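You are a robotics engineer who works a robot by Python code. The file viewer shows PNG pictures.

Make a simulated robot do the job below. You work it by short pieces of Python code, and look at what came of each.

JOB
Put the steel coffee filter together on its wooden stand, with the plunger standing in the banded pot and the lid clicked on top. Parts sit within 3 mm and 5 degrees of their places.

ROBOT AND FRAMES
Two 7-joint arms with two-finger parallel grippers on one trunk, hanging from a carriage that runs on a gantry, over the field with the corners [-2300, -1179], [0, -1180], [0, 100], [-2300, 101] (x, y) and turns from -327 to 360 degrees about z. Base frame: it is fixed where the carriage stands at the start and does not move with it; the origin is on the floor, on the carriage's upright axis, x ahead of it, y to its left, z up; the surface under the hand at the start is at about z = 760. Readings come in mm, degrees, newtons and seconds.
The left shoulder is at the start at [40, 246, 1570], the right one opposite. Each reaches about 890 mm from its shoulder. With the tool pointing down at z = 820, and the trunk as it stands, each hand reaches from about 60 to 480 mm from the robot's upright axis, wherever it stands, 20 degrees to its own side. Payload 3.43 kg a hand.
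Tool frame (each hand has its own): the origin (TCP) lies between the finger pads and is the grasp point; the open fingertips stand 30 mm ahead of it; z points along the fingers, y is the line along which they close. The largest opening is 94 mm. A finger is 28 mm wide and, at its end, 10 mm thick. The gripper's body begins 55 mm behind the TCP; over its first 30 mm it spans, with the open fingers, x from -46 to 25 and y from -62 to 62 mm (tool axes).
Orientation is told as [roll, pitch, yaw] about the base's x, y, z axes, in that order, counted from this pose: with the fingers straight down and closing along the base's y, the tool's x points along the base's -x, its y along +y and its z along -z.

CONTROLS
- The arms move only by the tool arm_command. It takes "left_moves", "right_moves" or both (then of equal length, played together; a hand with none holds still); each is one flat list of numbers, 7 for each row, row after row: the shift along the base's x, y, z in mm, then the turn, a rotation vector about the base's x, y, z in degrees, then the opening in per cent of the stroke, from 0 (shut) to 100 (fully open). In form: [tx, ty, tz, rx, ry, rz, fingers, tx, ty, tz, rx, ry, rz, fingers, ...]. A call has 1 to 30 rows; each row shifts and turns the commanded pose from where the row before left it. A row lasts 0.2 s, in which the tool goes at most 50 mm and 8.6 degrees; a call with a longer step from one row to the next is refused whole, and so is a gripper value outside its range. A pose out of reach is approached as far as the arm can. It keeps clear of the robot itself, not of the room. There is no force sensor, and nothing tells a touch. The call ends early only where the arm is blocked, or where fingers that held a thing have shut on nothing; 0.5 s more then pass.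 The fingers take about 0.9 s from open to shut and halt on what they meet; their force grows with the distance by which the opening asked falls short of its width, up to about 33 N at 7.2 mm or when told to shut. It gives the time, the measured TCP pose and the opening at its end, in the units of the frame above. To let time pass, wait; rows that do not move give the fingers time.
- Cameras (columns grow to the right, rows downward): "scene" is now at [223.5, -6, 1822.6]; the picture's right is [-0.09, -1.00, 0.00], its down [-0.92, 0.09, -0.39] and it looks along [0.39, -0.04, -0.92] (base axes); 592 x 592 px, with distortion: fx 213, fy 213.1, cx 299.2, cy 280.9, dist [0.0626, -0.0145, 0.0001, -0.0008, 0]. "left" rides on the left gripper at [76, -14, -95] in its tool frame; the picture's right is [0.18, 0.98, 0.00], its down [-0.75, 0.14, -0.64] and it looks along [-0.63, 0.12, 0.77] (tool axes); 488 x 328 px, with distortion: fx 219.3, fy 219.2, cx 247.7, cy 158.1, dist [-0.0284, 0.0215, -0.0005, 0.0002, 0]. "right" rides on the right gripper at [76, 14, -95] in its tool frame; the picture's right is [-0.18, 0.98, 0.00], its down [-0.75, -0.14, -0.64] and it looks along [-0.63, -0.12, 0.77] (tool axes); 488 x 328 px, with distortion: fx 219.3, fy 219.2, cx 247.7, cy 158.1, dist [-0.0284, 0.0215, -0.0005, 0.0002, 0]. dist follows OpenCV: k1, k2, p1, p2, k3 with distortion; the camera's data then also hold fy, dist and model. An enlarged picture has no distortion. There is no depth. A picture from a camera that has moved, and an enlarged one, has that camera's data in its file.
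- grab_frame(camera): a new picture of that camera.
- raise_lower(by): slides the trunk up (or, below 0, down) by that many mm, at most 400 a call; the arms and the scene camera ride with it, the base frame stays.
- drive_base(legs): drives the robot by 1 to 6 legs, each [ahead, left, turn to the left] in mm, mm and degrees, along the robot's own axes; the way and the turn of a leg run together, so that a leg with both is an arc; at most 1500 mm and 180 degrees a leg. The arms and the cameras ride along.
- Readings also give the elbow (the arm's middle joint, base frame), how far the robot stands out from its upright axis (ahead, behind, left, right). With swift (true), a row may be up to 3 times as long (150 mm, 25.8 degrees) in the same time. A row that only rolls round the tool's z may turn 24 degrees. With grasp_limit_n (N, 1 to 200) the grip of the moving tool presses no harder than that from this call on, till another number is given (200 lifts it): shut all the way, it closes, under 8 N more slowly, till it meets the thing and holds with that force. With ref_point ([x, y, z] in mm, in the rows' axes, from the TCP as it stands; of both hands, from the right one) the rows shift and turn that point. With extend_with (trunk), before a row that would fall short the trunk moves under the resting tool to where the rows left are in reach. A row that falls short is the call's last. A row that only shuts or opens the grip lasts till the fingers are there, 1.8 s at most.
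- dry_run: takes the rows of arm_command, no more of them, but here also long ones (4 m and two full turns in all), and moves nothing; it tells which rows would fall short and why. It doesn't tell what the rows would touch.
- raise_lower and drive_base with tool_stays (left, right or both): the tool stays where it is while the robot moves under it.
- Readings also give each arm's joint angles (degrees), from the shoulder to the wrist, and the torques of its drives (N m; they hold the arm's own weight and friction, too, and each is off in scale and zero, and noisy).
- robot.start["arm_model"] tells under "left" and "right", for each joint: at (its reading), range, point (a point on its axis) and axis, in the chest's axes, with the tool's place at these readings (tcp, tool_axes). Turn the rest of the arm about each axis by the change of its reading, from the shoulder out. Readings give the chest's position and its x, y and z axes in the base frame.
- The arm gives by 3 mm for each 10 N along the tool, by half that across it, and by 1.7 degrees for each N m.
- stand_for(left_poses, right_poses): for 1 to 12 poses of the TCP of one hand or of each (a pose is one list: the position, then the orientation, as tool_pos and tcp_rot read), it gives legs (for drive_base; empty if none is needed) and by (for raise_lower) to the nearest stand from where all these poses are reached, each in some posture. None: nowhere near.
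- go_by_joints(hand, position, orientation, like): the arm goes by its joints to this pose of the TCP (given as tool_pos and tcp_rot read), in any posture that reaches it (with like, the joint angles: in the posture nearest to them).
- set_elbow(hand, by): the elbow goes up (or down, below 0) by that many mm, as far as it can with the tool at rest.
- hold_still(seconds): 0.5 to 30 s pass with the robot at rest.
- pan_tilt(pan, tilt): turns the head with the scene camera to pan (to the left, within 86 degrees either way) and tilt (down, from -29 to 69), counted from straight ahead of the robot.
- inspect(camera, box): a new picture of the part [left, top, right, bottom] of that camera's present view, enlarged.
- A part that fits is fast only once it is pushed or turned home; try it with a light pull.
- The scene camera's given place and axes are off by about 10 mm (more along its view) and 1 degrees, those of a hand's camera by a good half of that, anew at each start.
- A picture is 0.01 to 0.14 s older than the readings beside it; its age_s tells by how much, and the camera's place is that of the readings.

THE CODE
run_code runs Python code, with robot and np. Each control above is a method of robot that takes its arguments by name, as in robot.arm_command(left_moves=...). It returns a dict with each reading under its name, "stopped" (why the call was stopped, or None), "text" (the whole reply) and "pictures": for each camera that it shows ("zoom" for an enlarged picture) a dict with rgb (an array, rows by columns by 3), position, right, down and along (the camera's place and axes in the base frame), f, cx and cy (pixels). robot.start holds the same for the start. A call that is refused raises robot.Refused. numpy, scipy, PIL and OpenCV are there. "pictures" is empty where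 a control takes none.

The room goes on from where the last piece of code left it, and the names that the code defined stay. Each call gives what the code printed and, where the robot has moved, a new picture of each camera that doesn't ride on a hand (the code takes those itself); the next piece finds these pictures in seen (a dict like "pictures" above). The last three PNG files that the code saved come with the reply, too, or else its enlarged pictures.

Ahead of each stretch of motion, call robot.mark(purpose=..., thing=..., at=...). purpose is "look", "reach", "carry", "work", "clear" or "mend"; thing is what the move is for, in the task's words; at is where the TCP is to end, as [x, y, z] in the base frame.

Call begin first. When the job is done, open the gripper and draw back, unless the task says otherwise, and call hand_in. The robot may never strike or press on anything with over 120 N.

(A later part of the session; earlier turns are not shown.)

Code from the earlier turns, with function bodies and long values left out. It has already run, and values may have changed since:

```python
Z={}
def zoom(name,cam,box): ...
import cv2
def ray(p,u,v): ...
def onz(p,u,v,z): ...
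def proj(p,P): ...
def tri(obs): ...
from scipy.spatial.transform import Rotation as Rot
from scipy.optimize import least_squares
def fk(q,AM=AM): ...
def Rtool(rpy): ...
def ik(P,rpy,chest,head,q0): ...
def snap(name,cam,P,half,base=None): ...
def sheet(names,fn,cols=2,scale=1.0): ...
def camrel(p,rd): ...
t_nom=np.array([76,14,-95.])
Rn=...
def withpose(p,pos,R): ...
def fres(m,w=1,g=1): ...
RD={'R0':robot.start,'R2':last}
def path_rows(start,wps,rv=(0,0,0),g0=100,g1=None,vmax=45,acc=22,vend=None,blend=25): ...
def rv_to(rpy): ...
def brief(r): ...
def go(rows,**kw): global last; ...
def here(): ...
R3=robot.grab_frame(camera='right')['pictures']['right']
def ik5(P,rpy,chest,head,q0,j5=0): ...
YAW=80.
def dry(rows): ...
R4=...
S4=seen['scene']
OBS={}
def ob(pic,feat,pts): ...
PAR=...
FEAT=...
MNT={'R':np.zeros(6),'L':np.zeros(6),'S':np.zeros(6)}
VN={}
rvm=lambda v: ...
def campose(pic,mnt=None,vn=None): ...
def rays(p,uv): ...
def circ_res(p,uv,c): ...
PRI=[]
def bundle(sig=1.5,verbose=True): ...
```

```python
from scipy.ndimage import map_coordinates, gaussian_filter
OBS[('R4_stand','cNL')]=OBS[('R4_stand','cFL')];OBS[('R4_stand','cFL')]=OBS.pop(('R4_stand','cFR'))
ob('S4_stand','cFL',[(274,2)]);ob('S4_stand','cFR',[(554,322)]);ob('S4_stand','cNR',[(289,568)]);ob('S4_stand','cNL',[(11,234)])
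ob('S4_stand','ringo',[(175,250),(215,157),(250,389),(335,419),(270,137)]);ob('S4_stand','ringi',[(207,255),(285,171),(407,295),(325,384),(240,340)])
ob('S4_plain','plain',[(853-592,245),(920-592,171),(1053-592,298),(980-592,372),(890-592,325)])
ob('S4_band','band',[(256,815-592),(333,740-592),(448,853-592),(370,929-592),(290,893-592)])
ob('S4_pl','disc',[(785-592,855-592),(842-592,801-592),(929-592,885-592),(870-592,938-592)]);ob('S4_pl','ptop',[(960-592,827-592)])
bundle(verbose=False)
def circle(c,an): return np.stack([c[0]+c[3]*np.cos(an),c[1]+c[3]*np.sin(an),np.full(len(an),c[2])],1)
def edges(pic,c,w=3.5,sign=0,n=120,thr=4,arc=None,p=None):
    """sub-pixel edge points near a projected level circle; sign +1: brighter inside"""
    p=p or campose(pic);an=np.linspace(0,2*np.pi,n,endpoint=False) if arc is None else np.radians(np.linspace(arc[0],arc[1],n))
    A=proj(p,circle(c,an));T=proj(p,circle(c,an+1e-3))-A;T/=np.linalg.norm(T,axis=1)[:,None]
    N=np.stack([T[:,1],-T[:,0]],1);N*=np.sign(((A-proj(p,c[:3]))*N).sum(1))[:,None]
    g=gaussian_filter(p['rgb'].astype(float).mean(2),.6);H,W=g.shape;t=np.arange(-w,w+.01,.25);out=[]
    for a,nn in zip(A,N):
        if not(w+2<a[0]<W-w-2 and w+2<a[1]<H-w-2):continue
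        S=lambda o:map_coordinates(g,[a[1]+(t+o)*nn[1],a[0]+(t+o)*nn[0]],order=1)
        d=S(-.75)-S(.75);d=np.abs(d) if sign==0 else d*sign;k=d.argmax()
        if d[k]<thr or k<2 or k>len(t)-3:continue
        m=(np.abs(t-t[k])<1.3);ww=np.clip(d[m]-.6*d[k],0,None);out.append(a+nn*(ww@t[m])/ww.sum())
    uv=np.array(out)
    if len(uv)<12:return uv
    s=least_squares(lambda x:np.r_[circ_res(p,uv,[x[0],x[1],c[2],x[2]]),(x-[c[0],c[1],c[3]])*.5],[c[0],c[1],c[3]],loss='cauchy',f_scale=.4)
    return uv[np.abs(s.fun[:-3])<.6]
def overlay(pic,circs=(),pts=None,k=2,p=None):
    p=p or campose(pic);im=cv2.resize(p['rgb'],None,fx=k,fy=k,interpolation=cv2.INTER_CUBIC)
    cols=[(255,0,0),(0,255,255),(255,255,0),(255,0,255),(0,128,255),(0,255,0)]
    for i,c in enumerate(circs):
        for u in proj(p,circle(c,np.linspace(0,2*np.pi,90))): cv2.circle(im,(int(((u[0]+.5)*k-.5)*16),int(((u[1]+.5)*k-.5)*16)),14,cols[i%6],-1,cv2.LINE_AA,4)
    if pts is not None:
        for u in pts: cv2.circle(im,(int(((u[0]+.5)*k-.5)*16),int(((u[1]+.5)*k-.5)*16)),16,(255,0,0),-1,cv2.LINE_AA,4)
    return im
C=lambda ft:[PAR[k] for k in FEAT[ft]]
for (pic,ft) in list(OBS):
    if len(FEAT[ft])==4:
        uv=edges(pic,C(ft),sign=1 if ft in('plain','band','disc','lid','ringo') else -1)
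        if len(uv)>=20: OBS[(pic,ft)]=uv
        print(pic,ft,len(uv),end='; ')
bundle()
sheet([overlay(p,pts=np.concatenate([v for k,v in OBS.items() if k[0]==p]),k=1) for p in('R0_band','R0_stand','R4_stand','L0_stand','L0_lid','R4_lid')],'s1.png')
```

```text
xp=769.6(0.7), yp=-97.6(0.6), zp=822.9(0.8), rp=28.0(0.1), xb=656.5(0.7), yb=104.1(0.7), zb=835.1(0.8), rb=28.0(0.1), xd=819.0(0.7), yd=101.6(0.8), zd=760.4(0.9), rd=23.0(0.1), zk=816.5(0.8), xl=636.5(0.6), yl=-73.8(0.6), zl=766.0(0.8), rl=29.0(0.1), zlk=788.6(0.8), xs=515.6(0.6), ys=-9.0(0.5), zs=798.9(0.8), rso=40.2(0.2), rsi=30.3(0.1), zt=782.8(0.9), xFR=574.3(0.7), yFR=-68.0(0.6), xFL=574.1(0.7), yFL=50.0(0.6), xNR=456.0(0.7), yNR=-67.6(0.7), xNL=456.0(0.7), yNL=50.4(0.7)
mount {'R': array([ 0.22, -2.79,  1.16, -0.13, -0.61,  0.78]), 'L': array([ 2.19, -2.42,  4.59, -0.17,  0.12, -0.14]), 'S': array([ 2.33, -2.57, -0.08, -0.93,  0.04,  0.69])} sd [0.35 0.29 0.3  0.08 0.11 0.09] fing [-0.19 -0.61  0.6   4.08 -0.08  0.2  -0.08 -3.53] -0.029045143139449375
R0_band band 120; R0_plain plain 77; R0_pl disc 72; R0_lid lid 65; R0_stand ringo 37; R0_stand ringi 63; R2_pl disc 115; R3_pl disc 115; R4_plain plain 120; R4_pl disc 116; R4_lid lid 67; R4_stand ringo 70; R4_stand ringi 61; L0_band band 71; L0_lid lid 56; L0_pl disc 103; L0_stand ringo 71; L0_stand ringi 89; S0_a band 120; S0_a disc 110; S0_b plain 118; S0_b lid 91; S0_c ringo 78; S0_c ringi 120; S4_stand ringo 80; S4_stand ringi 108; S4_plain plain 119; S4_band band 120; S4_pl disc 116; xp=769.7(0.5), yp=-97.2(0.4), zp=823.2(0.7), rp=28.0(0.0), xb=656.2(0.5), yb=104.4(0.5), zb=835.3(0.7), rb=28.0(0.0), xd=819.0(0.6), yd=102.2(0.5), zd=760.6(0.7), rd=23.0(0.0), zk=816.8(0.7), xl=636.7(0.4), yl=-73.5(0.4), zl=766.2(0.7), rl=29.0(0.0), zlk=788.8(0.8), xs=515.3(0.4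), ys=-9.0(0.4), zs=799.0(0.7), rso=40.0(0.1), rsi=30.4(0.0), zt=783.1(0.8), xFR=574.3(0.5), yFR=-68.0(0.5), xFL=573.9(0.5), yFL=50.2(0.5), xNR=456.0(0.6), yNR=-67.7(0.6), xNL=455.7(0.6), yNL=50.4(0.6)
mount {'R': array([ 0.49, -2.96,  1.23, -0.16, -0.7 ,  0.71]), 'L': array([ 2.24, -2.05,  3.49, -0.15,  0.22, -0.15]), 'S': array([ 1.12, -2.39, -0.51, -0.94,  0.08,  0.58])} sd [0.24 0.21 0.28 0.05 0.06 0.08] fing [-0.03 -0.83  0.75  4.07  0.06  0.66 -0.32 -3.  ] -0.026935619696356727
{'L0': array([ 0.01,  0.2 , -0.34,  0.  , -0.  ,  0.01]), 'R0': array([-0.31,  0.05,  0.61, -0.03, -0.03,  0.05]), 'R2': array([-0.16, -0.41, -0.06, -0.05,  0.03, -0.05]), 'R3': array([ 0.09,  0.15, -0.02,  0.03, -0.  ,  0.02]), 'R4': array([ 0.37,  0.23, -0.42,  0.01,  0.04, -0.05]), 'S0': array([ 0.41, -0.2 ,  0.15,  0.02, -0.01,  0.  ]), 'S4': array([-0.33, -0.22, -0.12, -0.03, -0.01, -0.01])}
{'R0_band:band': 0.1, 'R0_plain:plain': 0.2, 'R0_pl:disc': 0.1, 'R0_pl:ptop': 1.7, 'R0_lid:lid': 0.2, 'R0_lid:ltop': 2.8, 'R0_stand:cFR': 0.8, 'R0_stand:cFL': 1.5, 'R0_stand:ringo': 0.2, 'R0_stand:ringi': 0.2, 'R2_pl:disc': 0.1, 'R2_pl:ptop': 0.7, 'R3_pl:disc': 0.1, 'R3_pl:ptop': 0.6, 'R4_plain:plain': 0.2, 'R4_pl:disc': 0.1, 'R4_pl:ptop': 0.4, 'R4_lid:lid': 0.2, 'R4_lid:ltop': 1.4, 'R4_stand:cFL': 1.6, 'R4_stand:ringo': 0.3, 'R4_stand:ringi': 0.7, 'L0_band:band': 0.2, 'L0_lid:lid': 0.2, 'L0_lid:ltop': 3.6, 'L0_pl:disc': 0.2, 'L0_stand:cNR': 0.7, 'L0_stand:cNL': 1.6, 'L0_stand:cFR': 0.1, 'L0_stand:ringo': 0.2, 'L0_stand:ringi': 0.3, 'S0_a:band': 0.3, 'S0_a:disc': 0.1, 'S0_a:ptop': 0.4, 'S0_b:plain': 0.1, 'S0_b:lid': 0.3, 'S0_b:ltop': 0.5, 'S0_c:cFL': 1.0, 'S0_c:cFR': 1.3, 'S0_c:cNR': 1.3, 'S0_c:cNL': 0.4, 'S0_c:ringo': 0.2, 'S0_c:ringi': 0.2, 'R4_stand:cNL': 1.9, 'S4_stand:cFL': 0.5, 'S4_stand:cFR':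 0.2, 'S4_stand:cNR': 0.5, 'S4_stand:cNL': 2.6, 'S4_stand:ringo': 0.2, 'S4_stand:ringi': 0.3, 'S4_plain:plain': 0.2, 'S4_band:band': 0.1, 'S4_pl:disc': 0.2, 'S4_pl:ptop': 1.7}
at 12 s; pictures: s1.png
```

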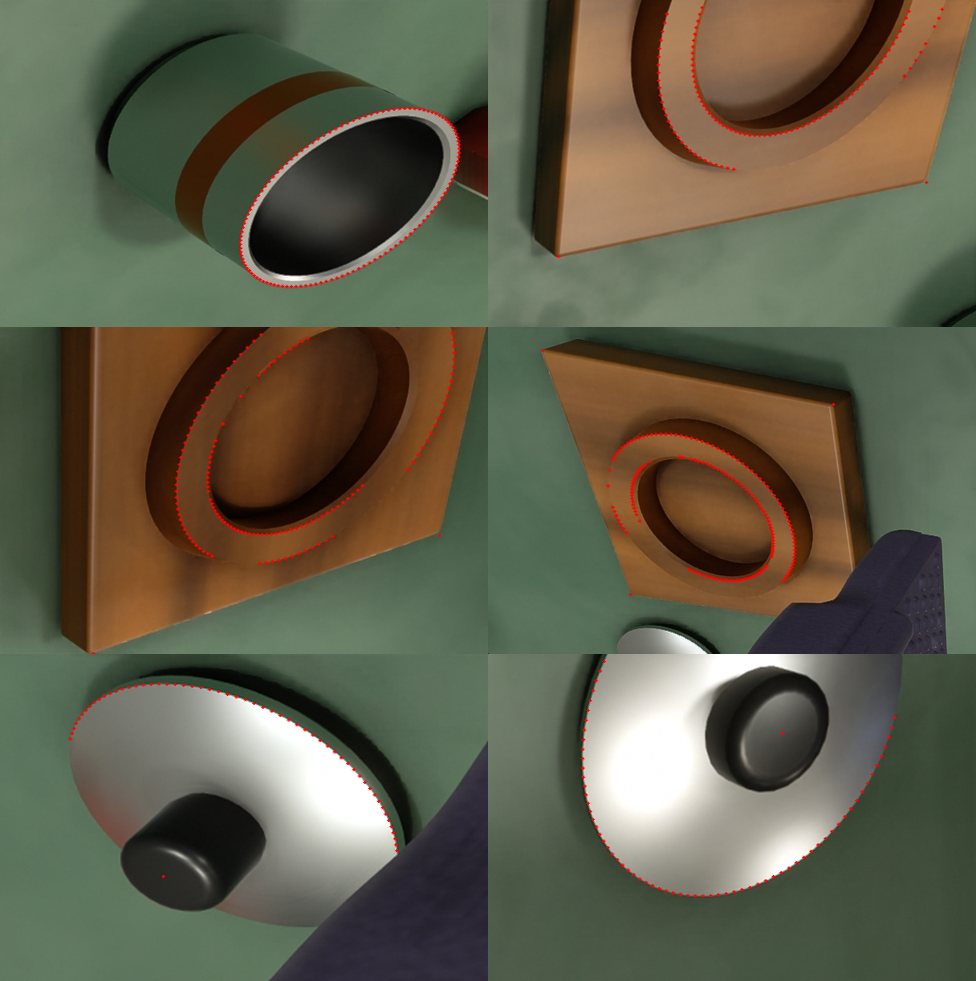

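```python
from scipy.signal import find_peaks
def scan(pic,xy,r=None,z=None,side='near',span=50,top=5,p=None):
    p=p or campose(pic);d=p['position'][:2]-np.array(xy);a0=np.arctan2(d[1],d[0])+(np.pi if side=='far' else 0)
    if not isinstance(side,str): a0+=np.radians(side)
    an=a0+np.radians(np.linspace(-span,span,60));g=p['rgb'].astype(float).mean(2)
    var=np.arange(*(z if hasattr(z,'__len__') else r),.1);v=[]
    for s in var:
        uv=proj(p,circle([xy[0],xy[1],s,r] if hasattr(z,'__len__') else [xy[0],xy[1],z,s],an))
        v.append(map_coordinates(g,[uv[:,1],uv[:,0]],order=1,mode='nearest').mean())
    d=np.gradient(gaussian_filter(np.array(v),1));pk,_=find_peaks(np.abs(d));pk=sorted(sorted(pk,key=lambda k:-abs(d[k]))[:top])
    return [(round(float(var[k]),1),round(float(d[k]),1)) for k in pk]
P=PAR;SX=(P['xs'],P['ys']);PX=(P['xp'],P['yp']);BX=(P['xb'],P['yb']);LX=(P['xl'],P['yl']);DX=(P['xd'],P['yd'])
for pic in('L0_stand','S4_stand','R4_stand','S0_c'): print(pic,'outer',scan(pic,SX,40,(770,805)),'bore r29',scan(pic,SX,29,(770,805),'far'))
for pic in('S4_plain','R4_plain','S0_b'): print(pic,'outer',scan(pic,PX,28,(745,800)),'rim far',scan(pic,PX,(20,30),P['zp'],'far'),'rim near',scan(pic,PX,(20,30),P['zp']),'floor r25',scan(pic,PX,25,(750,815),'far',25))
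for pic in('R0_band','L0_band','S4_band','S0_a'): print(pic,'outer',scan(pic,BX,28,(750,830),span=30),'rim near',scan(pic,BX,(20,30),P['zb']),'floor r25',scan(pic,BX,25,(750,825),'far',25))
for pic in('R0_lid','L0_lid','S4_lid'): print(pic,'edge',scan(pic,LX,29,(750,770)),'knob',scan(pic,LX,(4,14),783,90,10),scan(pic,LX,(4,14),783,-90,10),scan(pic,LX,8.5,(765,792)))
for pic in('R2_pl','R4_pl','R0_pl'): print(pic,'edge',scan(pic,DX,23,(750,765)),'knob',scan(pic,DX,(3,12),810,90,10),scan(pic,DX,(3,12),810,-90,10),scan(pic,DX,6.5,(790,820)))
```

```text
L0_stand outer [(779.9, -2.6), (781.5, 0.3), (797.5, -0.4), (799.0, 5.5), (800.5, -0.4)] bore r29 [(779.8, -0.4), (782.9, -3.1), (797.3, 5.6), (798.4, -0.6), (800.7, 0.8)]
S4_stand outer [(773.4, -0.3), (775.4, -0.3), (777.9, -0.9), (778.3, -0.9), (799.1, 2.9)] bore r29 [(777.4, -0.2), (779.4, -0.2), (782.9, -0.5), (797.4, 2.1), (802.3, 1.0)]
R4_stand outer [(775.0, -0.2), (776.7, -0.2), (779.6, -2.2), (798.9, 3.4), (800.1, -0.2)] bore r29 [(780.4, -0.3), (782.9, -1.7), (797.2, 5.4), (798.2, -0.3), (800.7, 0.4)]
S0_c outer [(773.8, -0.8), (774.2, -0.8), (774.6, -0.8), (799.6, 2.1), (804.4, -0.2)] bore r29 [(770.8, -0.2), (771.3, -0.2), (783.0, -0.9), (797.4, 1.1), (804.2, 1.8)]
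S4_plain outer [(752.3, -0.2), (753.3, -0.3), (757.3, -0.9), (759.0, 0.5), (761.2, 0.2)] rim far [(21.1, -0.4), (23.2, -0.8), (24.3, 7.6), (28.0, -4.2), (29.0, 0.3)] rim near [(24.6, 0.7), (25.3, -4.6), (26.1, 9.3), (28.0, -10.3), (29.0, 0.6)] floor r25 [(750.4, 2.5), (753.1, -0.7), (754.8, 0.7), (757.1, -0.6), (757.4, -0.6)]
R4_plain outer [(750.3, -0.0), (761.1, -0.3), (766.6, 0.0), (774.4, 0.0), (778.8, 0.0)] rim far [(24.0, 0.7), (24.6, -7.8), (25.7, 26.1), (28.0, -24.2), (29.0, -1.0)] rim near [(23.2, -0.1), (25.1, -32.7), (25.8, 33.6), (28.0, -36.4), (28.9, -1.0)] floor r25 [(750.3, -0.2), (753.8, -0.2), (761.0, 1.4), (767.5, 0.3), (768.1, 0.3)]
S0_b outer [(754.2, -0.3), (755.7, -0.3), (758.5, -0.5), (762.8, 0.2), (763.6, 0.2)] rim far [(23.3, -0.9), (24.5, 1.6), (26.0, 2.9), (28.1, -6.0), (29.3, 0.4)] rim near [(24.1, 0.6), (25.1, -6.1), (26.1, 8.6), (28.0, -11.6), (29.3, 0.8)] floor r25 [(753.3, -0.4), (755.9, -0.5), (758.8, -0.3), (763.0, 0.3), (764.9, 0.5)]
R0_band outer [(759.9, -1.7), (763.2, 0.9), (765.3, 4.9), (803.2, -4.6), (817.1, 5.0)] rim near [(25.0, -0.6), (25.8, 19.4), (26.6, -1.0), (27.3, 0.8), (28.0, -16.6)] floor r25 [(762.6, 1.6), (783.5, 5.2), (785.9, -3.4), (787.8, -1.8), (788.8, -1.8)]
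L0_band outer [(759.7, -1.5), (763.3, 2.8), (765.6, 2.9), (803.3, -5.5), (817.2, 6.3)] rim near [(25.1, -1.2), (25.8, 24.1), (26.5, -1.5), (27.2, 1.1), (28.0, -19.5)] floor r25 [(786.2, 5.8), (787.5, 2.5), (788.5, -4.6), (790.6, -2.1), (791.3, -2.0)]
S4_band outer [(756.5, -0.2), (761.2, -1.0), (765.5, 2.1), (803.1, -1.7), (817.0, 1.9)] rim near [(22.1, 0.9), (25.1, -5.3), (25.9, 21.2), (28.0, -19.9), (29.0, 1.0)] floor r25 [(750.2, -0.4), (752.9, -1.4), (755.6, 1.4), (822.3, -0.4), (824.4, -0.4)]
S0_a outer [(760.4, -0.3), (761.2, -0.3), (765.6, 0.6), (802.9, -0.9), (816.6, 1.2)] rim near [(20.9, 1.8), (24.0, 2.1), (25.1, -6.0), (26.1, 11.6), (28.2, -14.7)] floor r25 [(750.2, -0.8), (753.1, 1.2), (756.2, -0.4), (759.0, -0.3), (765.4, 0.8)]
R0_lid edge [(751.0, -0.8), (759.8, -1.1), (763.2, 3.8), (764.8, -0.3), (766.2, 12.0)] knob [(5.3, -5.7), (8.9, 11.5), (9.6, -2.8), (12.0, -2.5), (13.0, 4.7)] [(5.3, -6.6), (6.9, 2.8), (7.7, -5.3), (9.0, 29.5), (9.6, -1.1)] [(765.5, -0.8), (768.2, -1.2), (770.7, -1.3), (772.7, -6.9), (790.7, 3.8)]
L0_lid edge [(755.8, -0.8), (757.9, -2.7), (763.2, 9.3), (765.1, 0.8), (766.2, 27.6)] knob [(4.2, -2.6), (5.6, -0.7), (6.3, -0.7), (7.0, -0.5), (8.9, 12.1)] [(4.2, -5.0), (6.1, -1.1), (6.9, -0.7), (8.9, 13.0), (13.4, -0.4)] [(771.1, -2.1), (772.3, -10.7), (787.4, 2.2), (789.3, 7.1), (790.3, -6.1)]
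S4_lid edge [(754.6, -0.4), (756.6, -0.6), (758.1, -0.6), (763.2, 1.6), (766.3, 9.0)] knob [(5.9, -1.1), (6.4, -1.1), (7.8, -1.0), (9.0, 7.5), (9.9, -0.8)] [(4.8, 4.2), (6.0, -5.6), (7.9, -0.7), (8.8, 11.7), (10.8, 0.3)] [(767.3, -0.6), (769.8, -0.9), (772.7, -6.8), (787.9, 0.8), (791.1, 2.6)]
R2_pl edge [(753.1, -0.3), (757.7, -3.6), (758.8, 1.2), (760.6, 10.6), (761.8, -0.6)] knob [(3.5, -0.5), (4.0, -0.5), (4.4, -0.4), (6.5, 8.8), (7.1, -0.5)] [(3.2, -3.2), (4.2, -1.5), (5.3, -0.5), (5.8, -0.5), (6.4, 8.5)] [(792.6, -0.8), (803.7, -1.9), (816.9, 5.8), (818.1, 5.2), (819.7, -5.4)]
R4_pl edge [(753.5, -0.2), (757.6, -3.4), (758.8, 1.2), (760.6, 12.2), (762.0, -0.5)] knob [(3.9, -3.8), (6.5, 8.9), (7.2, -0.2), (8.0, -0.2), (9.3, -0.2)] [(3.2, -7.0), (6.5, 8.9), (7.2, -0.3), (7.9, -0.2), (8.9, -0.2)] [(790.6, -1.1), (793.8, 1.6), (800.3, -1.2), (803.4, -3.6), (818.3, 8.7)]
R0_pl edge [(757.7, -5.2), (758.6, 4.2), (759.7, -0.4), (760.6, 7.9), (764.7, -2.0)] knob [(3.8, -0.5), (6.6, 8.2), (8.8, 0.5), (9.4, -7.0), (11.1, -0.5)] [(4.3, -0.3), (4.6, 0.3), (5.6, -0.5), (6.5, 7.1), (8.5, 0.2)] [(792.1, -0.3), (792.5, -0.3), (803.6, -3.2), (817.3, 10.6), (818.9, -8.0)]
at 12 s; pictures: none, as the robot has not moved
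```

```python
robot.mark(purpose="reach",thing="plain lower pot",at=[769.7,-97.2,817])
last=robot.raise_lower(by=-205);brief(last)
def look(v):
    RD[v]=last;p=robot.grab_frame(camera='right')['pictures']['right'];Z[v+'_full']=p;return campose(v+'_full')
B=look('R5')
snap('R5_plain','right',[*PX,815],42,B);snap('R5_pl','right',[*DX,785],45,B);snap('R5_lid','right',[*LX,772],36,B);snap('R5_band','right',[*BX,820],45,B)
sheet([B['rgb'],overlay('R5_plain',[C('plain')],k=1),overlay('R5_pl',[C('disc')],k=1),overlay('R5_lid',[C('lid')],k=1)],'s1.png')
```

```text
stopped None | t 14.8 pos [779.9, -92.0, 879.9] rot [0.1, 0.1, 79.7] gap 94.0 
 q [10.6, 27.5, 68.4, 63.4, -6.9, -92.9, -83.7] tau [7.28, 18.63, -0.66, 9.07, 0.03, -0.07, 0.29] elbow [421.8, -31.8, 1083.3] chest [0.3, 90.3, 1365.3] {}
at 15 s; pictures: scene, s1.png
```

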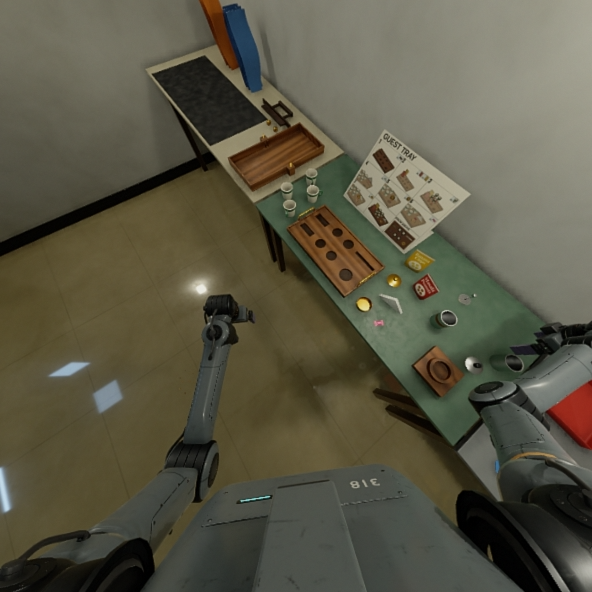

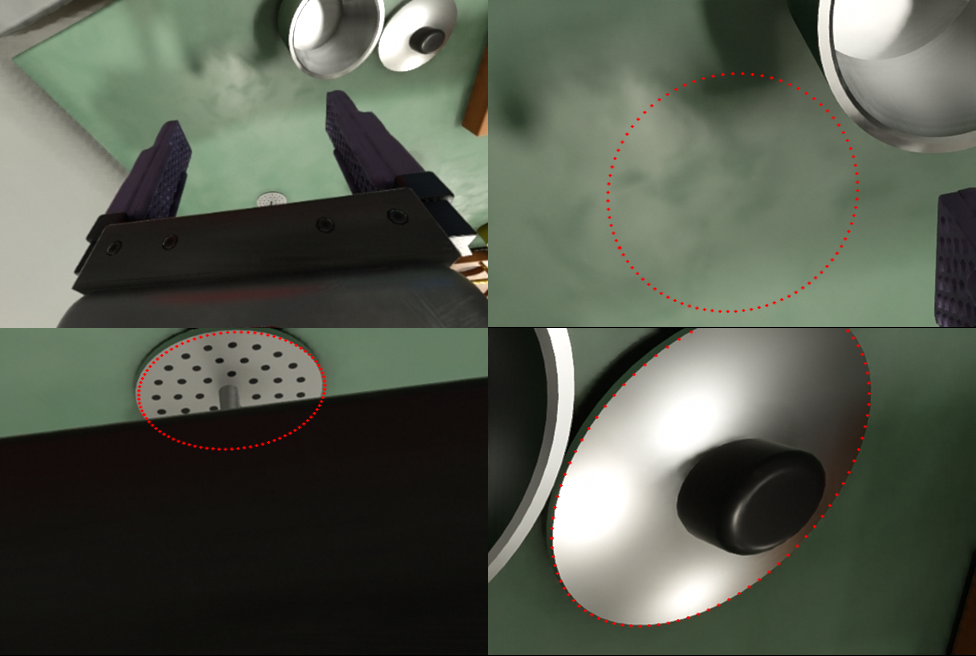

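```python
print(onz(B,337,25,823.2))
S5=seen['scene'];Z['S5_full']=S5;SB=campose('S5_full')
c=onz(B,337,22,823.2)
B=look('R5')
snap('R5_plain','right',[c[0],c[1],820],40,B)
snap('S5_plain','scene',[c[0],c[1],795],60,SB);snap('S5_stand','scene',[*SX,790],85,SB);snap('S5_band','scene',[*BX,800],60,SB);snap('S5_pl','scene',[*DX,785],60,SB)
sheet([B['rgb'],overlay('R5_plain',[[c[0],c[1],823.2,28]],k=1),overlay('R5_band',[C('band')],k=1)],'s1.png')
sheet([overlay('S5_plain',[[c[0],c[1],823.2,28]],k=1),overlay('S5_stand',[C('ringo')],k=1),overlay('S5_band',[C('band')],k=1),overlay('S5_pl',[C('disc')],k=1)],'s2.png',scale=.8)
```

```text
[ 713.6 -123.   823.2]
at 15 s; pictures: s1.png, s2.png
```

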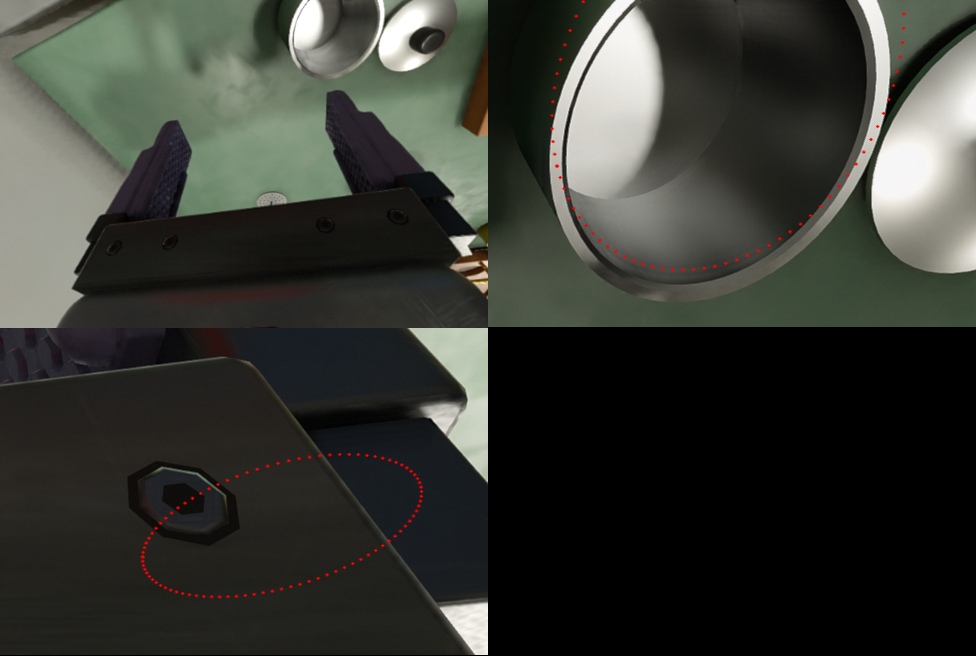

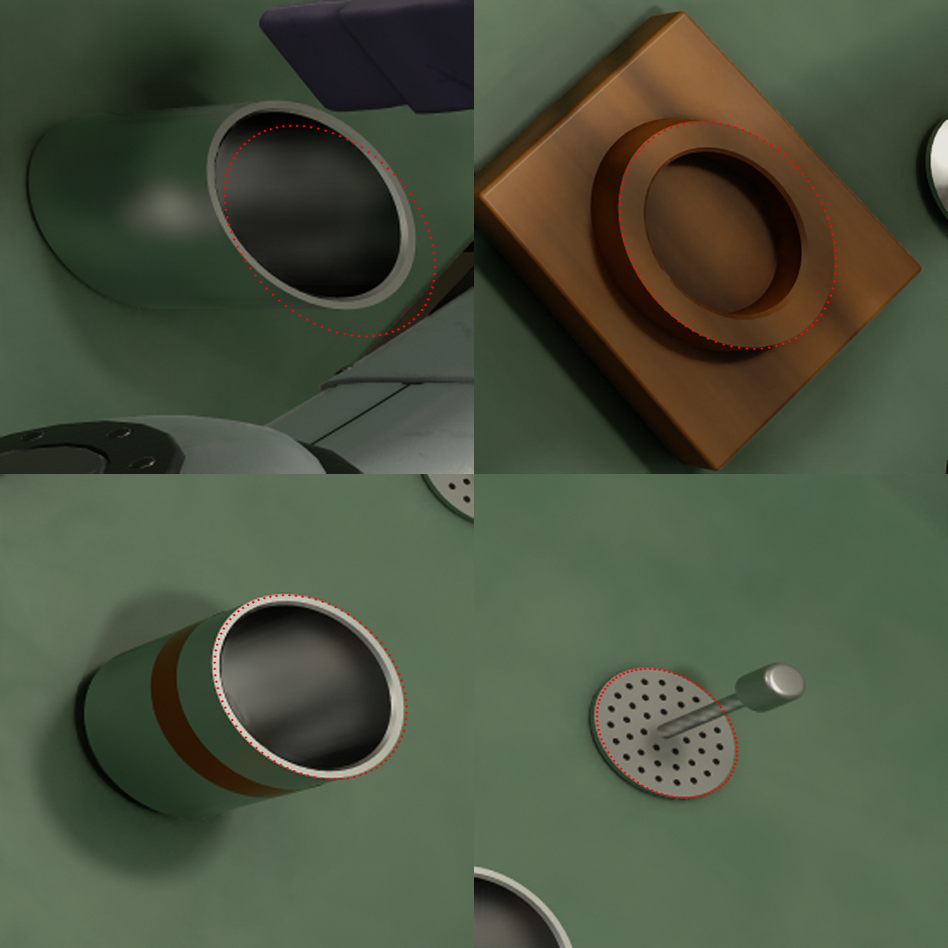

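```python
PAR.update(xp2=714,yp2=-117);FEAT['plain2']=('xp2','yp2','zp','rp')
ob('R5_plain','plain2',[(62,150),(185,301),(402,60),(330,235),(100,30)])
ob('S5_plain','plain2',np.array([(207,170),(280,100),(415,240),(350,309),(255,260)])/.8)
ob('R5_lid','lid',edges('R5_lid',C('lid'),w=5,sign=1))
ob('R5_pl','disc',edges('R5_pl',C('disc'),w=5,sign=1,arc=(180,340)))
ob('S5_stand','ringo',edges('S5_stand',C('ringo'),w=5,sign=1));ob('S5_band','band',edges('S5_band',C('band'),w=5,sign=1));ob('S5_pl','disc',edges('S5_pl',C('disc'),w=5,sign=1))
for k in [k for k in OBS if k[1]=='ringi']: OBS.pop(k)
PAR.pop('rsi');FEAT.pop('ringi')
bundle(verbose=False)
for pic in('R5_plain','S5_plain'): ob(pic,'plain2',edges(pic,C('plain2'),sign=1))
bundle()
```

```text
xp=769.7(0.4), yp=-97.5(0.4), zp=823.2(0.5), rp=28.0(0.0), xb=656.4(0.4), yb=104.2(0.4), zb=835.1(0.5), rb=28.0(0.0), xd=819.3(0.4), yd=101.8(0.4), zd=760.4(0.6), rd=23.0(0.0), zk=816.6(0.6), xl=636.8(0.3), yl=-73.8(0.3), zl=766.1(0.5), rl=29.0(0.0), zlk=788.7(0.7), xs=515.4(0.4), ys=-9.1(0.4), zs=798.8(0.5), rso=40.0(0.0), zt=783.0(0.6), xFR=574.3(0.5), yFR=-68.2(0.4), xFL=574.0(0.5), yFL=50.0(0.5), xNR=456.0(0.5), yNR=-67.8(0.5), xNL=455.9(0.5), yNL=50.4(0.5), xp2=715.7(0.4), yp2=-118.6(0.4)
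mount {'R': array([ 0.45, -2.89,  1.21, -0.13, -0.68,  0.71]), 'L': array([ 2.46, -1.97,  3.66, -0.14,  0.17, -0.14]), 'S': array([ 0.96, -3.15, -0.73, -0.96,  0.12,  0.63])} sd [0.24 0.19 0.28 0.05 0.06 0.07] fing [ 0.02 -0.99  0.75  3.92  0.11  0.73 -0.26 -2.91] -0.02712278814602095
xp=769.7(0.4), yp=-97.6(0.4), zp=823.1(0.5), rp=28.0(0.0), xb=656.4(0.4), yb=104.2(0.4), zb=835.1(0.5), rb=28.0(0.0), xd=819.2(0.4), yd=101.8(0.4), zd=760.3(0.6), rd=23.0(0.0), zk=816.5(0.6), xl=636.7(0.3), yl=-73.8(0.3), zl=766.1(0.5), rl=29.0(0.0), zlk=788.7(0.7), xs=515.4(0.3), ys=-9.1(0.4), zs=798.8(0.5), rso=40.0(0.0), zt=783.0(0.6), xFR=574.3(0.5), yFR=-68.2(0.4), xFL=574.0(0.5), yFL=50.0(0.5), xNR=455.9(0.5), yNR=-67.8(0.5), xNL=455.8(0.5), yNL=50.4(0.5), xp2=715.6(0.4), yp2=-118.5(0.3)
mount {'R': array([ 0.41, -2.91,  1.19, -0.14, -0.67,  0.71]), 'L': array([ 2.44, -1.94,  3.61, -0.13,  0.17, -0.13]), 'S': array([ 1.11, -3.21, -0.81, -0.97,  0.11,  0.63])} sd [0.23 0.19 0.28 0.05 0.05 0.07] fing [ 0.02 -0.98  0.73  3.95  0.11  0.69 -0.24 -2.94] -0.027254562787441348
{'L0': array([ 0.02,  0.22, -0.34,  0.  , -0.  ,  0.01]), 'R0': array([-0.4 , -0.06,  0.59, -0.02, -0.05,  0.  ]), 'R2': array([-0.16, -0.44, -0.1 , -0.04,  0.03, -0.05]), 'R3': array([ 0.09,  0.12, -0.05,  0.03, -0.  ,  0.02]), 'R4': array([ 0.26,  0.07, -0.3 , -0.01,  0.04, -0.12]), 'R5': array([ 0.15,  0.29, -0.02,  0.  , -0.02,  0.13]), 'S0': array([ 0.32, -0.04,  0.02,  0.02, -0.  ,  0.01]), 'S4': array([-0.15, -0.17, -0.14, -0.01, -0.  , -0.01]), 'S5': array([ 0.02, -0.06,  0.16, -0.01, -0.01, -0.01])}
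{'R0_band:band': 0.1, 'R0_plain:plain': 0.2, 'R0_pl:disc': 0.1, 'R0_pl:ptop': 1.8, 'R0_lid:lid': 0.2, 'R0_lid:ltop': 2.8, 'R0_stand:cFR': 0.8, 'R0_stand:cFL': 1.5, 'R0_stand:ringo': 0.2, 'R2_pl:disc': 0.1, 'R2_pl:ptop': 0.6, 'R3_pl:disc': 0.1, 'R3_pl:ptop': 0.7, 'R4_plain:plain': 0.2, 'R4_pl:disc': 0.1, 'R4_pl:ptop': 0.4, 'R4_lid:lid': 0.2, 'R4_lid:ltop': 1.4, 'R4_stand:cFL': 1.6, 'R4_stand:ringo': 0.2, 'L0_band:band': 0.1, 'L0_lid:lid': 0.2, 'L0_lid:ltop': 3.6, 'L0_pl:disc': 0.2, 'L0_stand:cNR': 0.6, 'L0_stand:cNL': 1.6, 'L0_stand:cFR': 0.2, 'L0_stand:ringo': 0.3, 'S0_a:band': 0.2, 'S0_a:disc': 0.1, 'S0_a:ptop': 0.4, 'S0_b:plain': 0.1, 'S0_b:lid': 0.3, 'S0_b:ltop': 0.5, 'S0_c:cFL': 1.0, 'S0_c:cFR': 1.2, 'S0_c:cNR': 1.2, 'S0_c:cNL': 0.4, 'S0_c:ringo': 0.3, 'R4_stand:cNL': 2.0, 'S4_stand:cFL': 0.4, 'S4_stand:cFR': 0.2, 'S4_stand:cNR': 0.5, 'S4_stand:cNL': 2.7, 'S4_stand:ringo': 0.2, 'S4_plain:plain': 0.2, 'S4_band:band': 0.1, 'S4_pl:disc': 0.2, 'S4_pl:ptop': 1.7, 'R5_plain:plain2': 0.2, 'S5_plain:plain2': 0.2, 'R5_lid:lid': 0.1, 'R5_pl:disc': 0.1, 'S5_stand:ringo': 0.1, 'S5_band:band': 0.2, 'S5_pl:disc': 0.2}
at 15 s; pictures: none, as the robot has not moved
```

```python
def safe_go(rows,**kw):
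    t=dry(rows)
    if not t.startswith('every row'): print('NOT RUN:',t);return None
    return go(rows,**kw)
PX=(PAR['xp2'],PAR['yp2']);SX=(PAR['xs'],PAR['ys'])
robot.mark(purpose="reach",thing="plain lower pot",at=[PX[0],PX[1],817])
safe_go(path_rows(here(),[[*PX,872],[*PX,817]],rv_to([0,0,YAW]),g0=85,vmax=35,acc=15,vend=10,blend=22))
def fitc(pic,c,w=6,sign=1,arc=None,freez=True,p=None):
    """centre of a level circle of known radius from one picture"""
    p=p or campose(pic);c=list(c)
    for ww in(w*3,w,3):
        uv=edges(pic,c,w=ww,sign=sign,arc=arc,p=p)
        if len(uv)<12: print('few edges',pic,len(uv));return np.array(c),uv
        z0=c[2]
        s=least_squares(lambda x:np.r_[circ_res(p,uv,[*x,c[3]]),(x[2]-z0)*(.01 if freez else 1000)],c[:3],loss='cauchy',f_scale=.5);c[:3]=s.x
    print(pic,'n',len(uv),'rms %.2f'%np.sqrt(np.mean(s.fun[:-1]**2)),'centre',np.round(c[:3],2).tolist())
    return np.array(c),uv
def intool(P): return Rtool(last['right_tcp_rot']).T@(np.array(P[:3])-here())
B=look('R6');snap('R6_plain','right',[*PX,823],34,B)
c,uv=fitc('R6_plain',C('plain2'),w=4);print(intool(c))
sheet([B['rgb'],overlay('R6_plain',[C('plain2'),c],k=1)],'s1.png')
```

```text
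stopped None | t 16.4 pos [713.6, -118.6, 817.1] rot [0.0, 0.1, 80.2] gap 80.0 
 q [4.4, 17.9, 74.5, 69.3, -9.3, -87.7, -86.1] tau [4.91, 15.55, -0.6, 9.56, -0.05, -0.13, 0.31] elbow [364.5, -37.6, 1055.0] chest [0.3, 90.3, 1365.2] {"right joints allow a turn about the tool's z of": [360.0, -220.0]}
R6_plain n 39 rms 0.32 centre [713.35, -114.79, 818.97]
[-3.7  0.9 -1.9]
at 16 s; pictures: scene, s1.png
```

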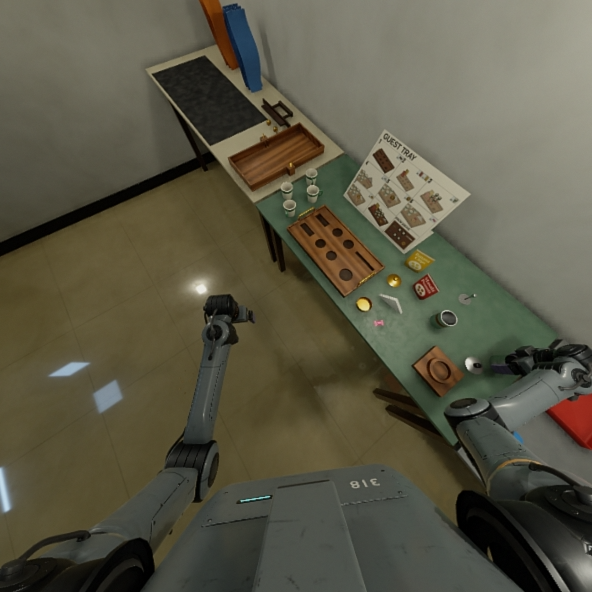

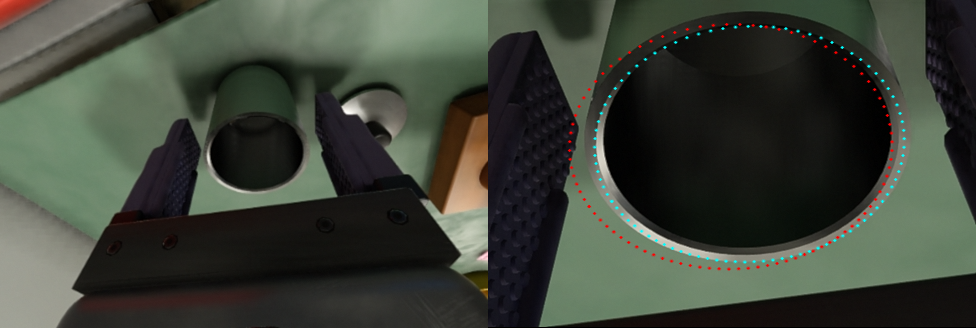

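```python
for v in('R5','R6'): print(v,camrel(Z[v+'_full'],RD[v])[0],Z[v+'_full']['position'],Z[v+'_plain']['position'],Z[v+'_plain']['age_s'])
print(camrel(R4,RD['R4'])[0],camrel(R3,RD['R3'])[0])
p=robot.grab_frame(camera='right');print(p['text'],p['pictures']['right']['position'])
def fitpts(pic,pts,c,freez=True):
    p=campose(pic);pts=np.array(pts,float)
    s=least_squares(lambda x:np.r_[circ_res(p,pts,[*x,c[3]]),(x[2]-c[2])*(.01 if freez else 1000)],c[:3]);return [*s.x,c[3]]
snap('R6_plainb','right',[*PX,823],34,B)
print(np.abs(Z['R6_plainb']['rgb'].astype(int)-Z['R6_plain']['rgb']).mean())
c=fitpts('R6_plain',[(97,140),(260,11),(424,135),(260,264),(135,220),(385,55)],C('plain2'));print(c)
uv=edges('R6_plainb',c,w=4,sign=-1);c=fitpts('R6_plainb',uv,c);print(len(uv),np.array(c),intool(c))
sheet([overlay('R6_plainb',[c])],'s1.png',cols=1)
```

```text
R5 [ 76.7  13.7 -95.4] [ 752.9 -164.9  975.5] [ 752.9 -164.9  975.5] 0.036
R6 [ 77.   14.4 -96.3] [ 686.3 -191.9  913.5] [ 686.3 -191.9  913.5] 0.037
[ 75.5  14.7 -95.7] [ 76.6  14.5 -96. ]
taken [ 686.3 -191.9  913.5]
1.6373890810648217
[np.float64(712.0422317680511), np.float64(-119.35898906724667), np.float64(823.3507854677987), np.float64(27.998648671157365)]
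43 [ 712.2 -119.6  823.2   28. ] [ 1.2  1.2 -6.1]
at 16 s; pictures: s1.png
```

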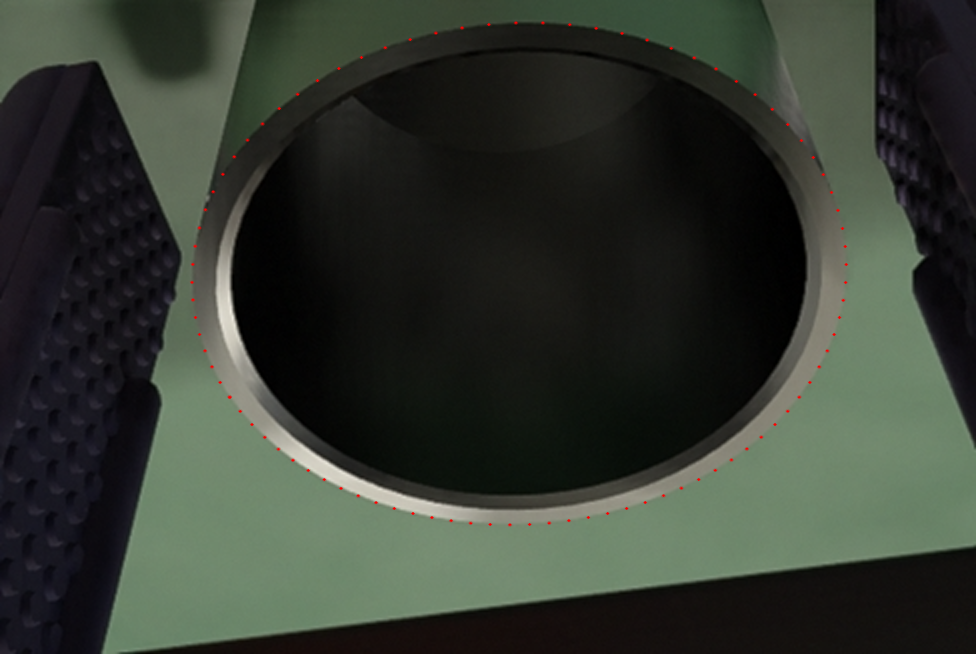

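```python
LX=(PAR['xl'],PAR['yl']);BX=(PAR['xb'],PAR['yb']);DX=(PAR['xd'],PAR['yd'])
snap('R6_lid','right',[*LX,772],36,B);snap('R6_stand','right',[550,-20,790],60,B)
c,uv=fitc('R6_lid',C('lid'),w=4,freez=False)
sheet([overlay('R6_lid',[C('lid')],k=1),overlay('R6_stand',[C('ringo')],k=1,pts=proj(campose('R6_stand'),C('cFR')))],'s1.png')
```

```text
R6_lid n 43 rms 0.27 centre [635.63, -73.77, 766.06]
at 16 s; pictures: s1.png
```

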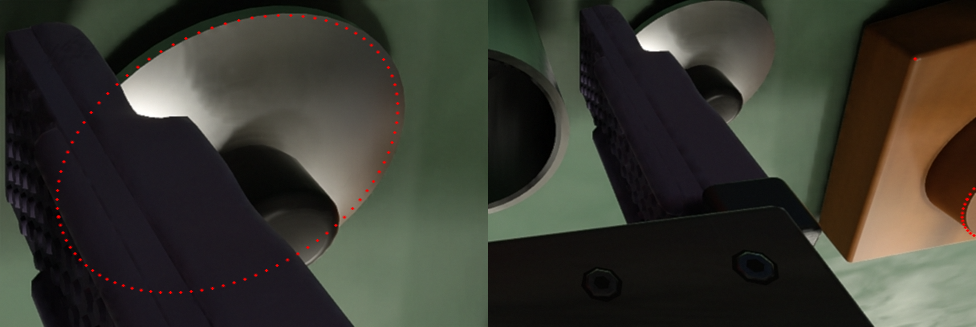

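```python
go([-1.4,-1.0,0,0,0,0,0],grasp_limit_n=25)
B=look('R7');snap('R7_plain','right',here()+[0,0,6],34,B)
c,uv=fitc('R7_plain',[*(here()+[0,0,6]),28],w=4,sign=-1);print(intool(c))
sheet([B['rgb'],overlay('R7_plain',[c],k=1)],'s1.png')
```

```text
stopped None | t 17.5 pos [713.4, -119.2, 817.9] rot [0.0, 0.1, 80.2] gap 59.0 
 q [4.3, 17.8, 74.7, 69.5, -9.4, -87.7, -86.2] tau [5.38, 15.92, -0.65, 9.24, -0.05, -0.16, 0.29] elbow [364.2, -37.6, 1050.2] chest [0.3, 90.3, 1365.2] {"right joints allow a turn about the tool's z of": [360.0, -220.0]}
R7_plain n 48 rms 0.31 centre [714.65, -117.43, 820.08]
[-2.  -0.9 -2.2]
at 18 s; pictures: scene, s1.png
```

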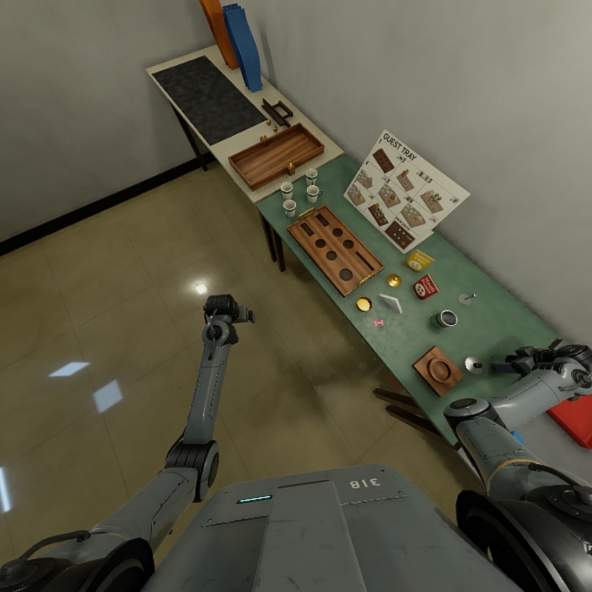

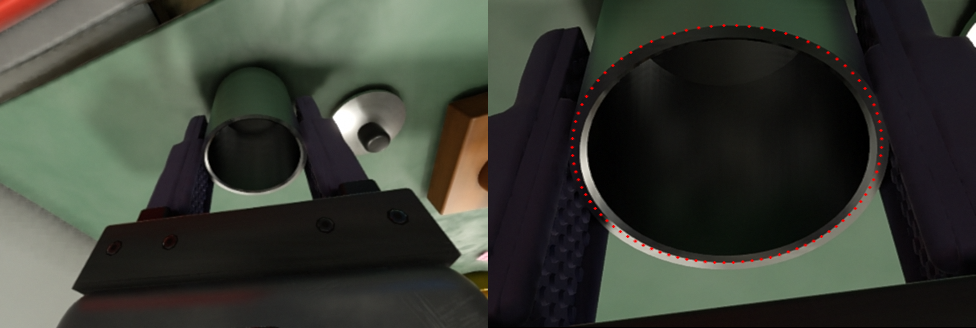

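```python
from scipy.optimize import minimize
import itertools
def dfit(pic,c0,rings,rg=(3,3,2),step=.5,p=None,show=True):
    """rings: (dz, r, arc or None); search the centre that puts them on colour edges"""
    p=p or campose(pic);im=p['rgb'].astype(float);H,W=im.shape[:2];c0=np.array(c0[:3],float)
    Ps=[];Ns=[]
    for dz,r,arc in rings:
        an=np.linspace(0,2*np.pi,120,endpoint=False) if arc is None else np.radians(np.arange(arc[0],arc[1],3.))
        cc=[c0[0],c0[1],c0[2]+dz,r];Q=circle(cc,an);A=proj(p,Q);T=proj(p,circle(cc,an+1e-3))-A;T/=np.linalg.norm(T,axis=1)[:,None]
        ok=(A[:,0]>4)&(A[:,0]<W-5)&(A[:,1]>4)&(A[:,1]<H-5);Ps.append(Q[ok]);Ns.append(np.stack([T[:,1],-T[:,0]],1)[ok])
    Q=np.concatenate(Ps);N=np.concatenate(Ns)
    def mk(s): return (np.stack([gaussian_filter(im[...,k],s,order=(0,1)) for k in range(3)],-1).astype(np.float32),np.stack([gaussian_filter(im[...,k],s,order=(1,0)) for k in range(3)],-1).astype(np.float32))
    def sc(d,G):
        A=proj(p,Q+d).astype(np.float32)[None]
        g=cv2.remap(G[0],A[...,0],A[...,1],cv2.INTER_CUBIC)[0]*N[:,:1]+cv2.remap(G[1],A[...,0],A[...,1],cv2.INTER_CUBIC)[0]*N[:,1:]
        return np.log1p(np.linalg.norm(g,axis=1)/1.).mean()
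    G=mk(1.3);ax=[np.arange(-r,r+1e-6,step) if r else [0.] for r in rg]
    d=np.array(max(itertools.product(*ax),key=lambda d:sc(np.array(d),G)));m=np.array(rg)>0
    G=mk(.9);s=minimize(lambda x:-sc(x*m,G),d,method='Nelder-Mead',options=dict(initial_simplex=np.vstack([d,d+.3*np.eye(3)]),xatol=.01))
    c=c0+s.x*m
    if show: print(pic,'score %.2f'%-s.fun,'centre',np.round(c,2).tolist())
    return c
RIM=[(0,28,None),(0,25.8,None)]
c=dfit('R7_plain',here()+[0,0,6],RIM);print(intool(c));HOLD=intool(c)
sheet([overlay('R7_plain',[[*c,28],[*c,25.8]])],'s1.png',cols=1)
```

```text
R7_plain score 2.96 centre [713.71, -119.49, 823.92]
[ 0.2 -0.4 -6. ]
at 18 s; pictures: s1.png
```

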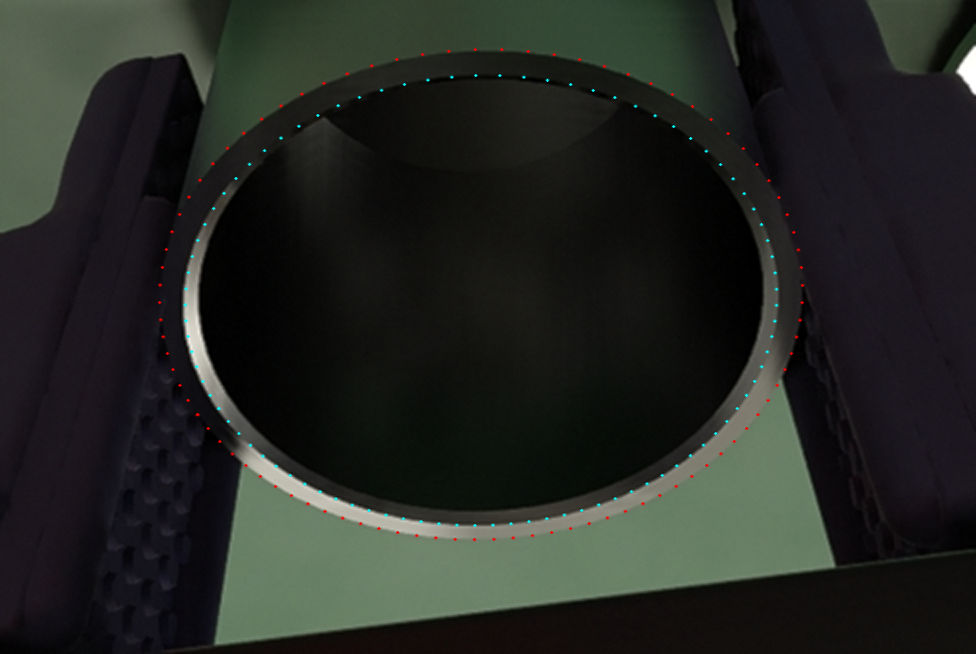

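```python
robot.mark(purpose="carry",thing="plain lower pot",at=[SX[0],SX[1],843])
h=here()
safe_go(path_rows(h,[[h[0],h[1],882],[*SX,882],[*SX,865]],rv_to([0,0,YAW]),g0=0,vmax=42,acc=15,vend=9,blend=[28,20]))
B=look('R8');snap('R8_plain','right',here()+[0,0,6],34,B);snap('R8_stand','right',[*SX,799],50,B)
c=dfit('R8_plain',here()+[0,0,6],RIM);print(intool(c))
s=dfit('R8_stand',[*SX,798.8],[(0,40,(170,330)),(-15.8,40,(190,310))],rg=(3,3,2));print(intool(s))
sheet([B['rgb'],overlay('R8_plain',[[*c,28]],k=1)],'s1.png')
sheet([overlay('R8_stand',[[*s,40],[*s,30.4],[c[0],c[1],c[2]-66,28]])],'s2.png',cols=1)
```

```text
stopped None | t 20.8 pos [514.8, -10.4, 864.4] rot [-0.1, 0.0, 80.3] gap 55.8 
 q [-15.6, -10.5, 48.1, 116.0, 32.0, -99.1, -100.5] tau [2.41, 4.64, 0.45, 9.61, -0.14, -0.18, 0.24] elbow [164.4, -41.0, 1034.3] chest [0.3, 90.3, 1365.3] {"right joints allow a turn about the tool's z of": [70.0, -30.0]}
R8_plain score 2.92 centre [515.02, -10.83, 870.52]
[ 0.4 -0.3 -6.1]
R8_stand score 2.33 centre [513.84, -9.62, 799.61]
[-0.6  1.2 64.8]
at 21 s; pictures: scene, s1.png, s2.png
```

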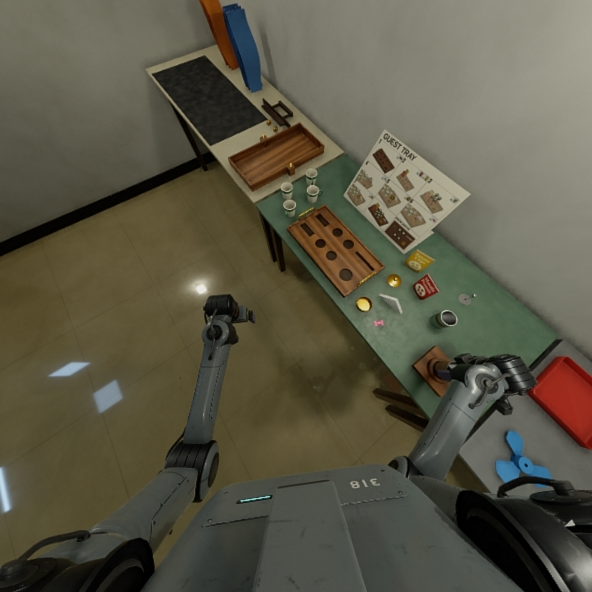

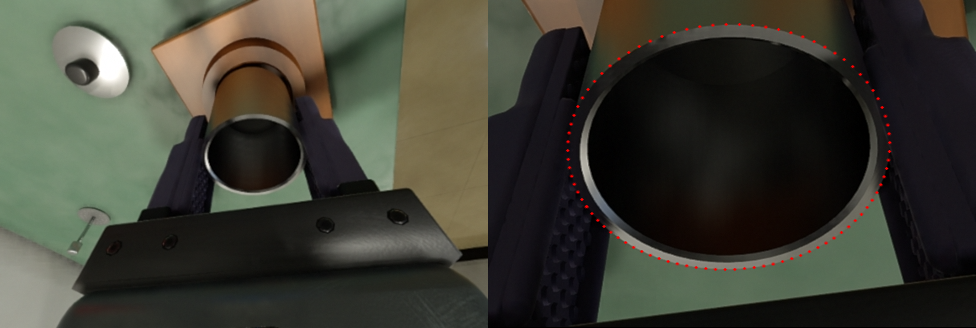

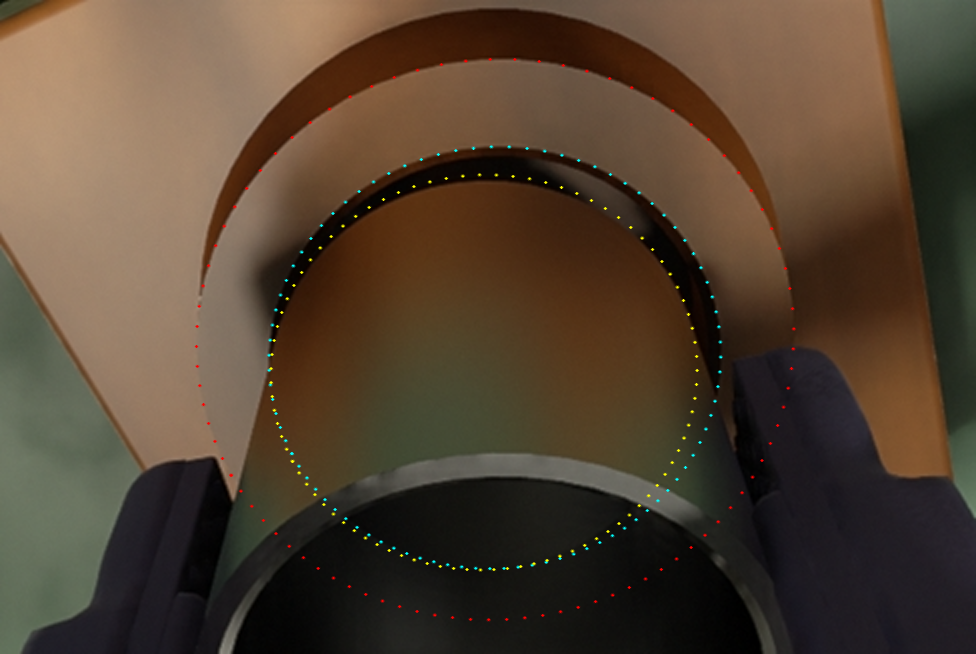

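```python
d=s-c
rows=[d[0],d[1]-.1,-2,0,0,0,0, 0,0,-3,0,0,0,0, 0,0,-5,0,0,0,0, 0,0,-5,0,0,0,0, 0,0,-4,0,0,0,0, 0,0,-2.6,0,0,0,0]
safe_go(rows)
B=look('R9');snap('R9_plain','right',here()+[0,0,6],34,B);snap('R9_stand','right',[*SX,799],50,B)
c=dfit('R9_plain',here()+[0,0,6],RIM);print(intool(c))
s=dfit('R9_stand',[*SX,798.8],[(0,40,(170,330)),(-15.8,40,(190,310))],rg=(3,3,2));print(intool(s),'pot-ring',c-s)
sheet([overlay('R9_stand',[[*s,40],[*s,30.4],[*c,28]])],'s2.png',cols=1)
```

```text
stopped None | t 22.2 pos [515.0, -6.4, 844.0] rot [-0.1, 0.0, 80.3] gap 55.8 
 q [-13.9, -12.0, 49.2, 112.9, 31.7, -95.6, -101.9] tau [2.75, 4.85, -0.2, 8.68, -0.08, -0.11, 0.25] elbow [161.8, -27.0, 1033.1] chest [0.3, 90.2, 1365.4] {"right joints allow a turn about the tool's z of": [300.0, -20.0]}
R9_plain score 3.00 centre [515.21, -6.79, 850.08]
[ 0.4 -0.3 -6.1]
R9_stand score 2.21 centre [515.29, -7.55, 799.77]
[ 1.1 -0.4 44.2] pot-ring [-0.1  0.8 50.3]
at 22 s; pictures: scene, s2.png
```

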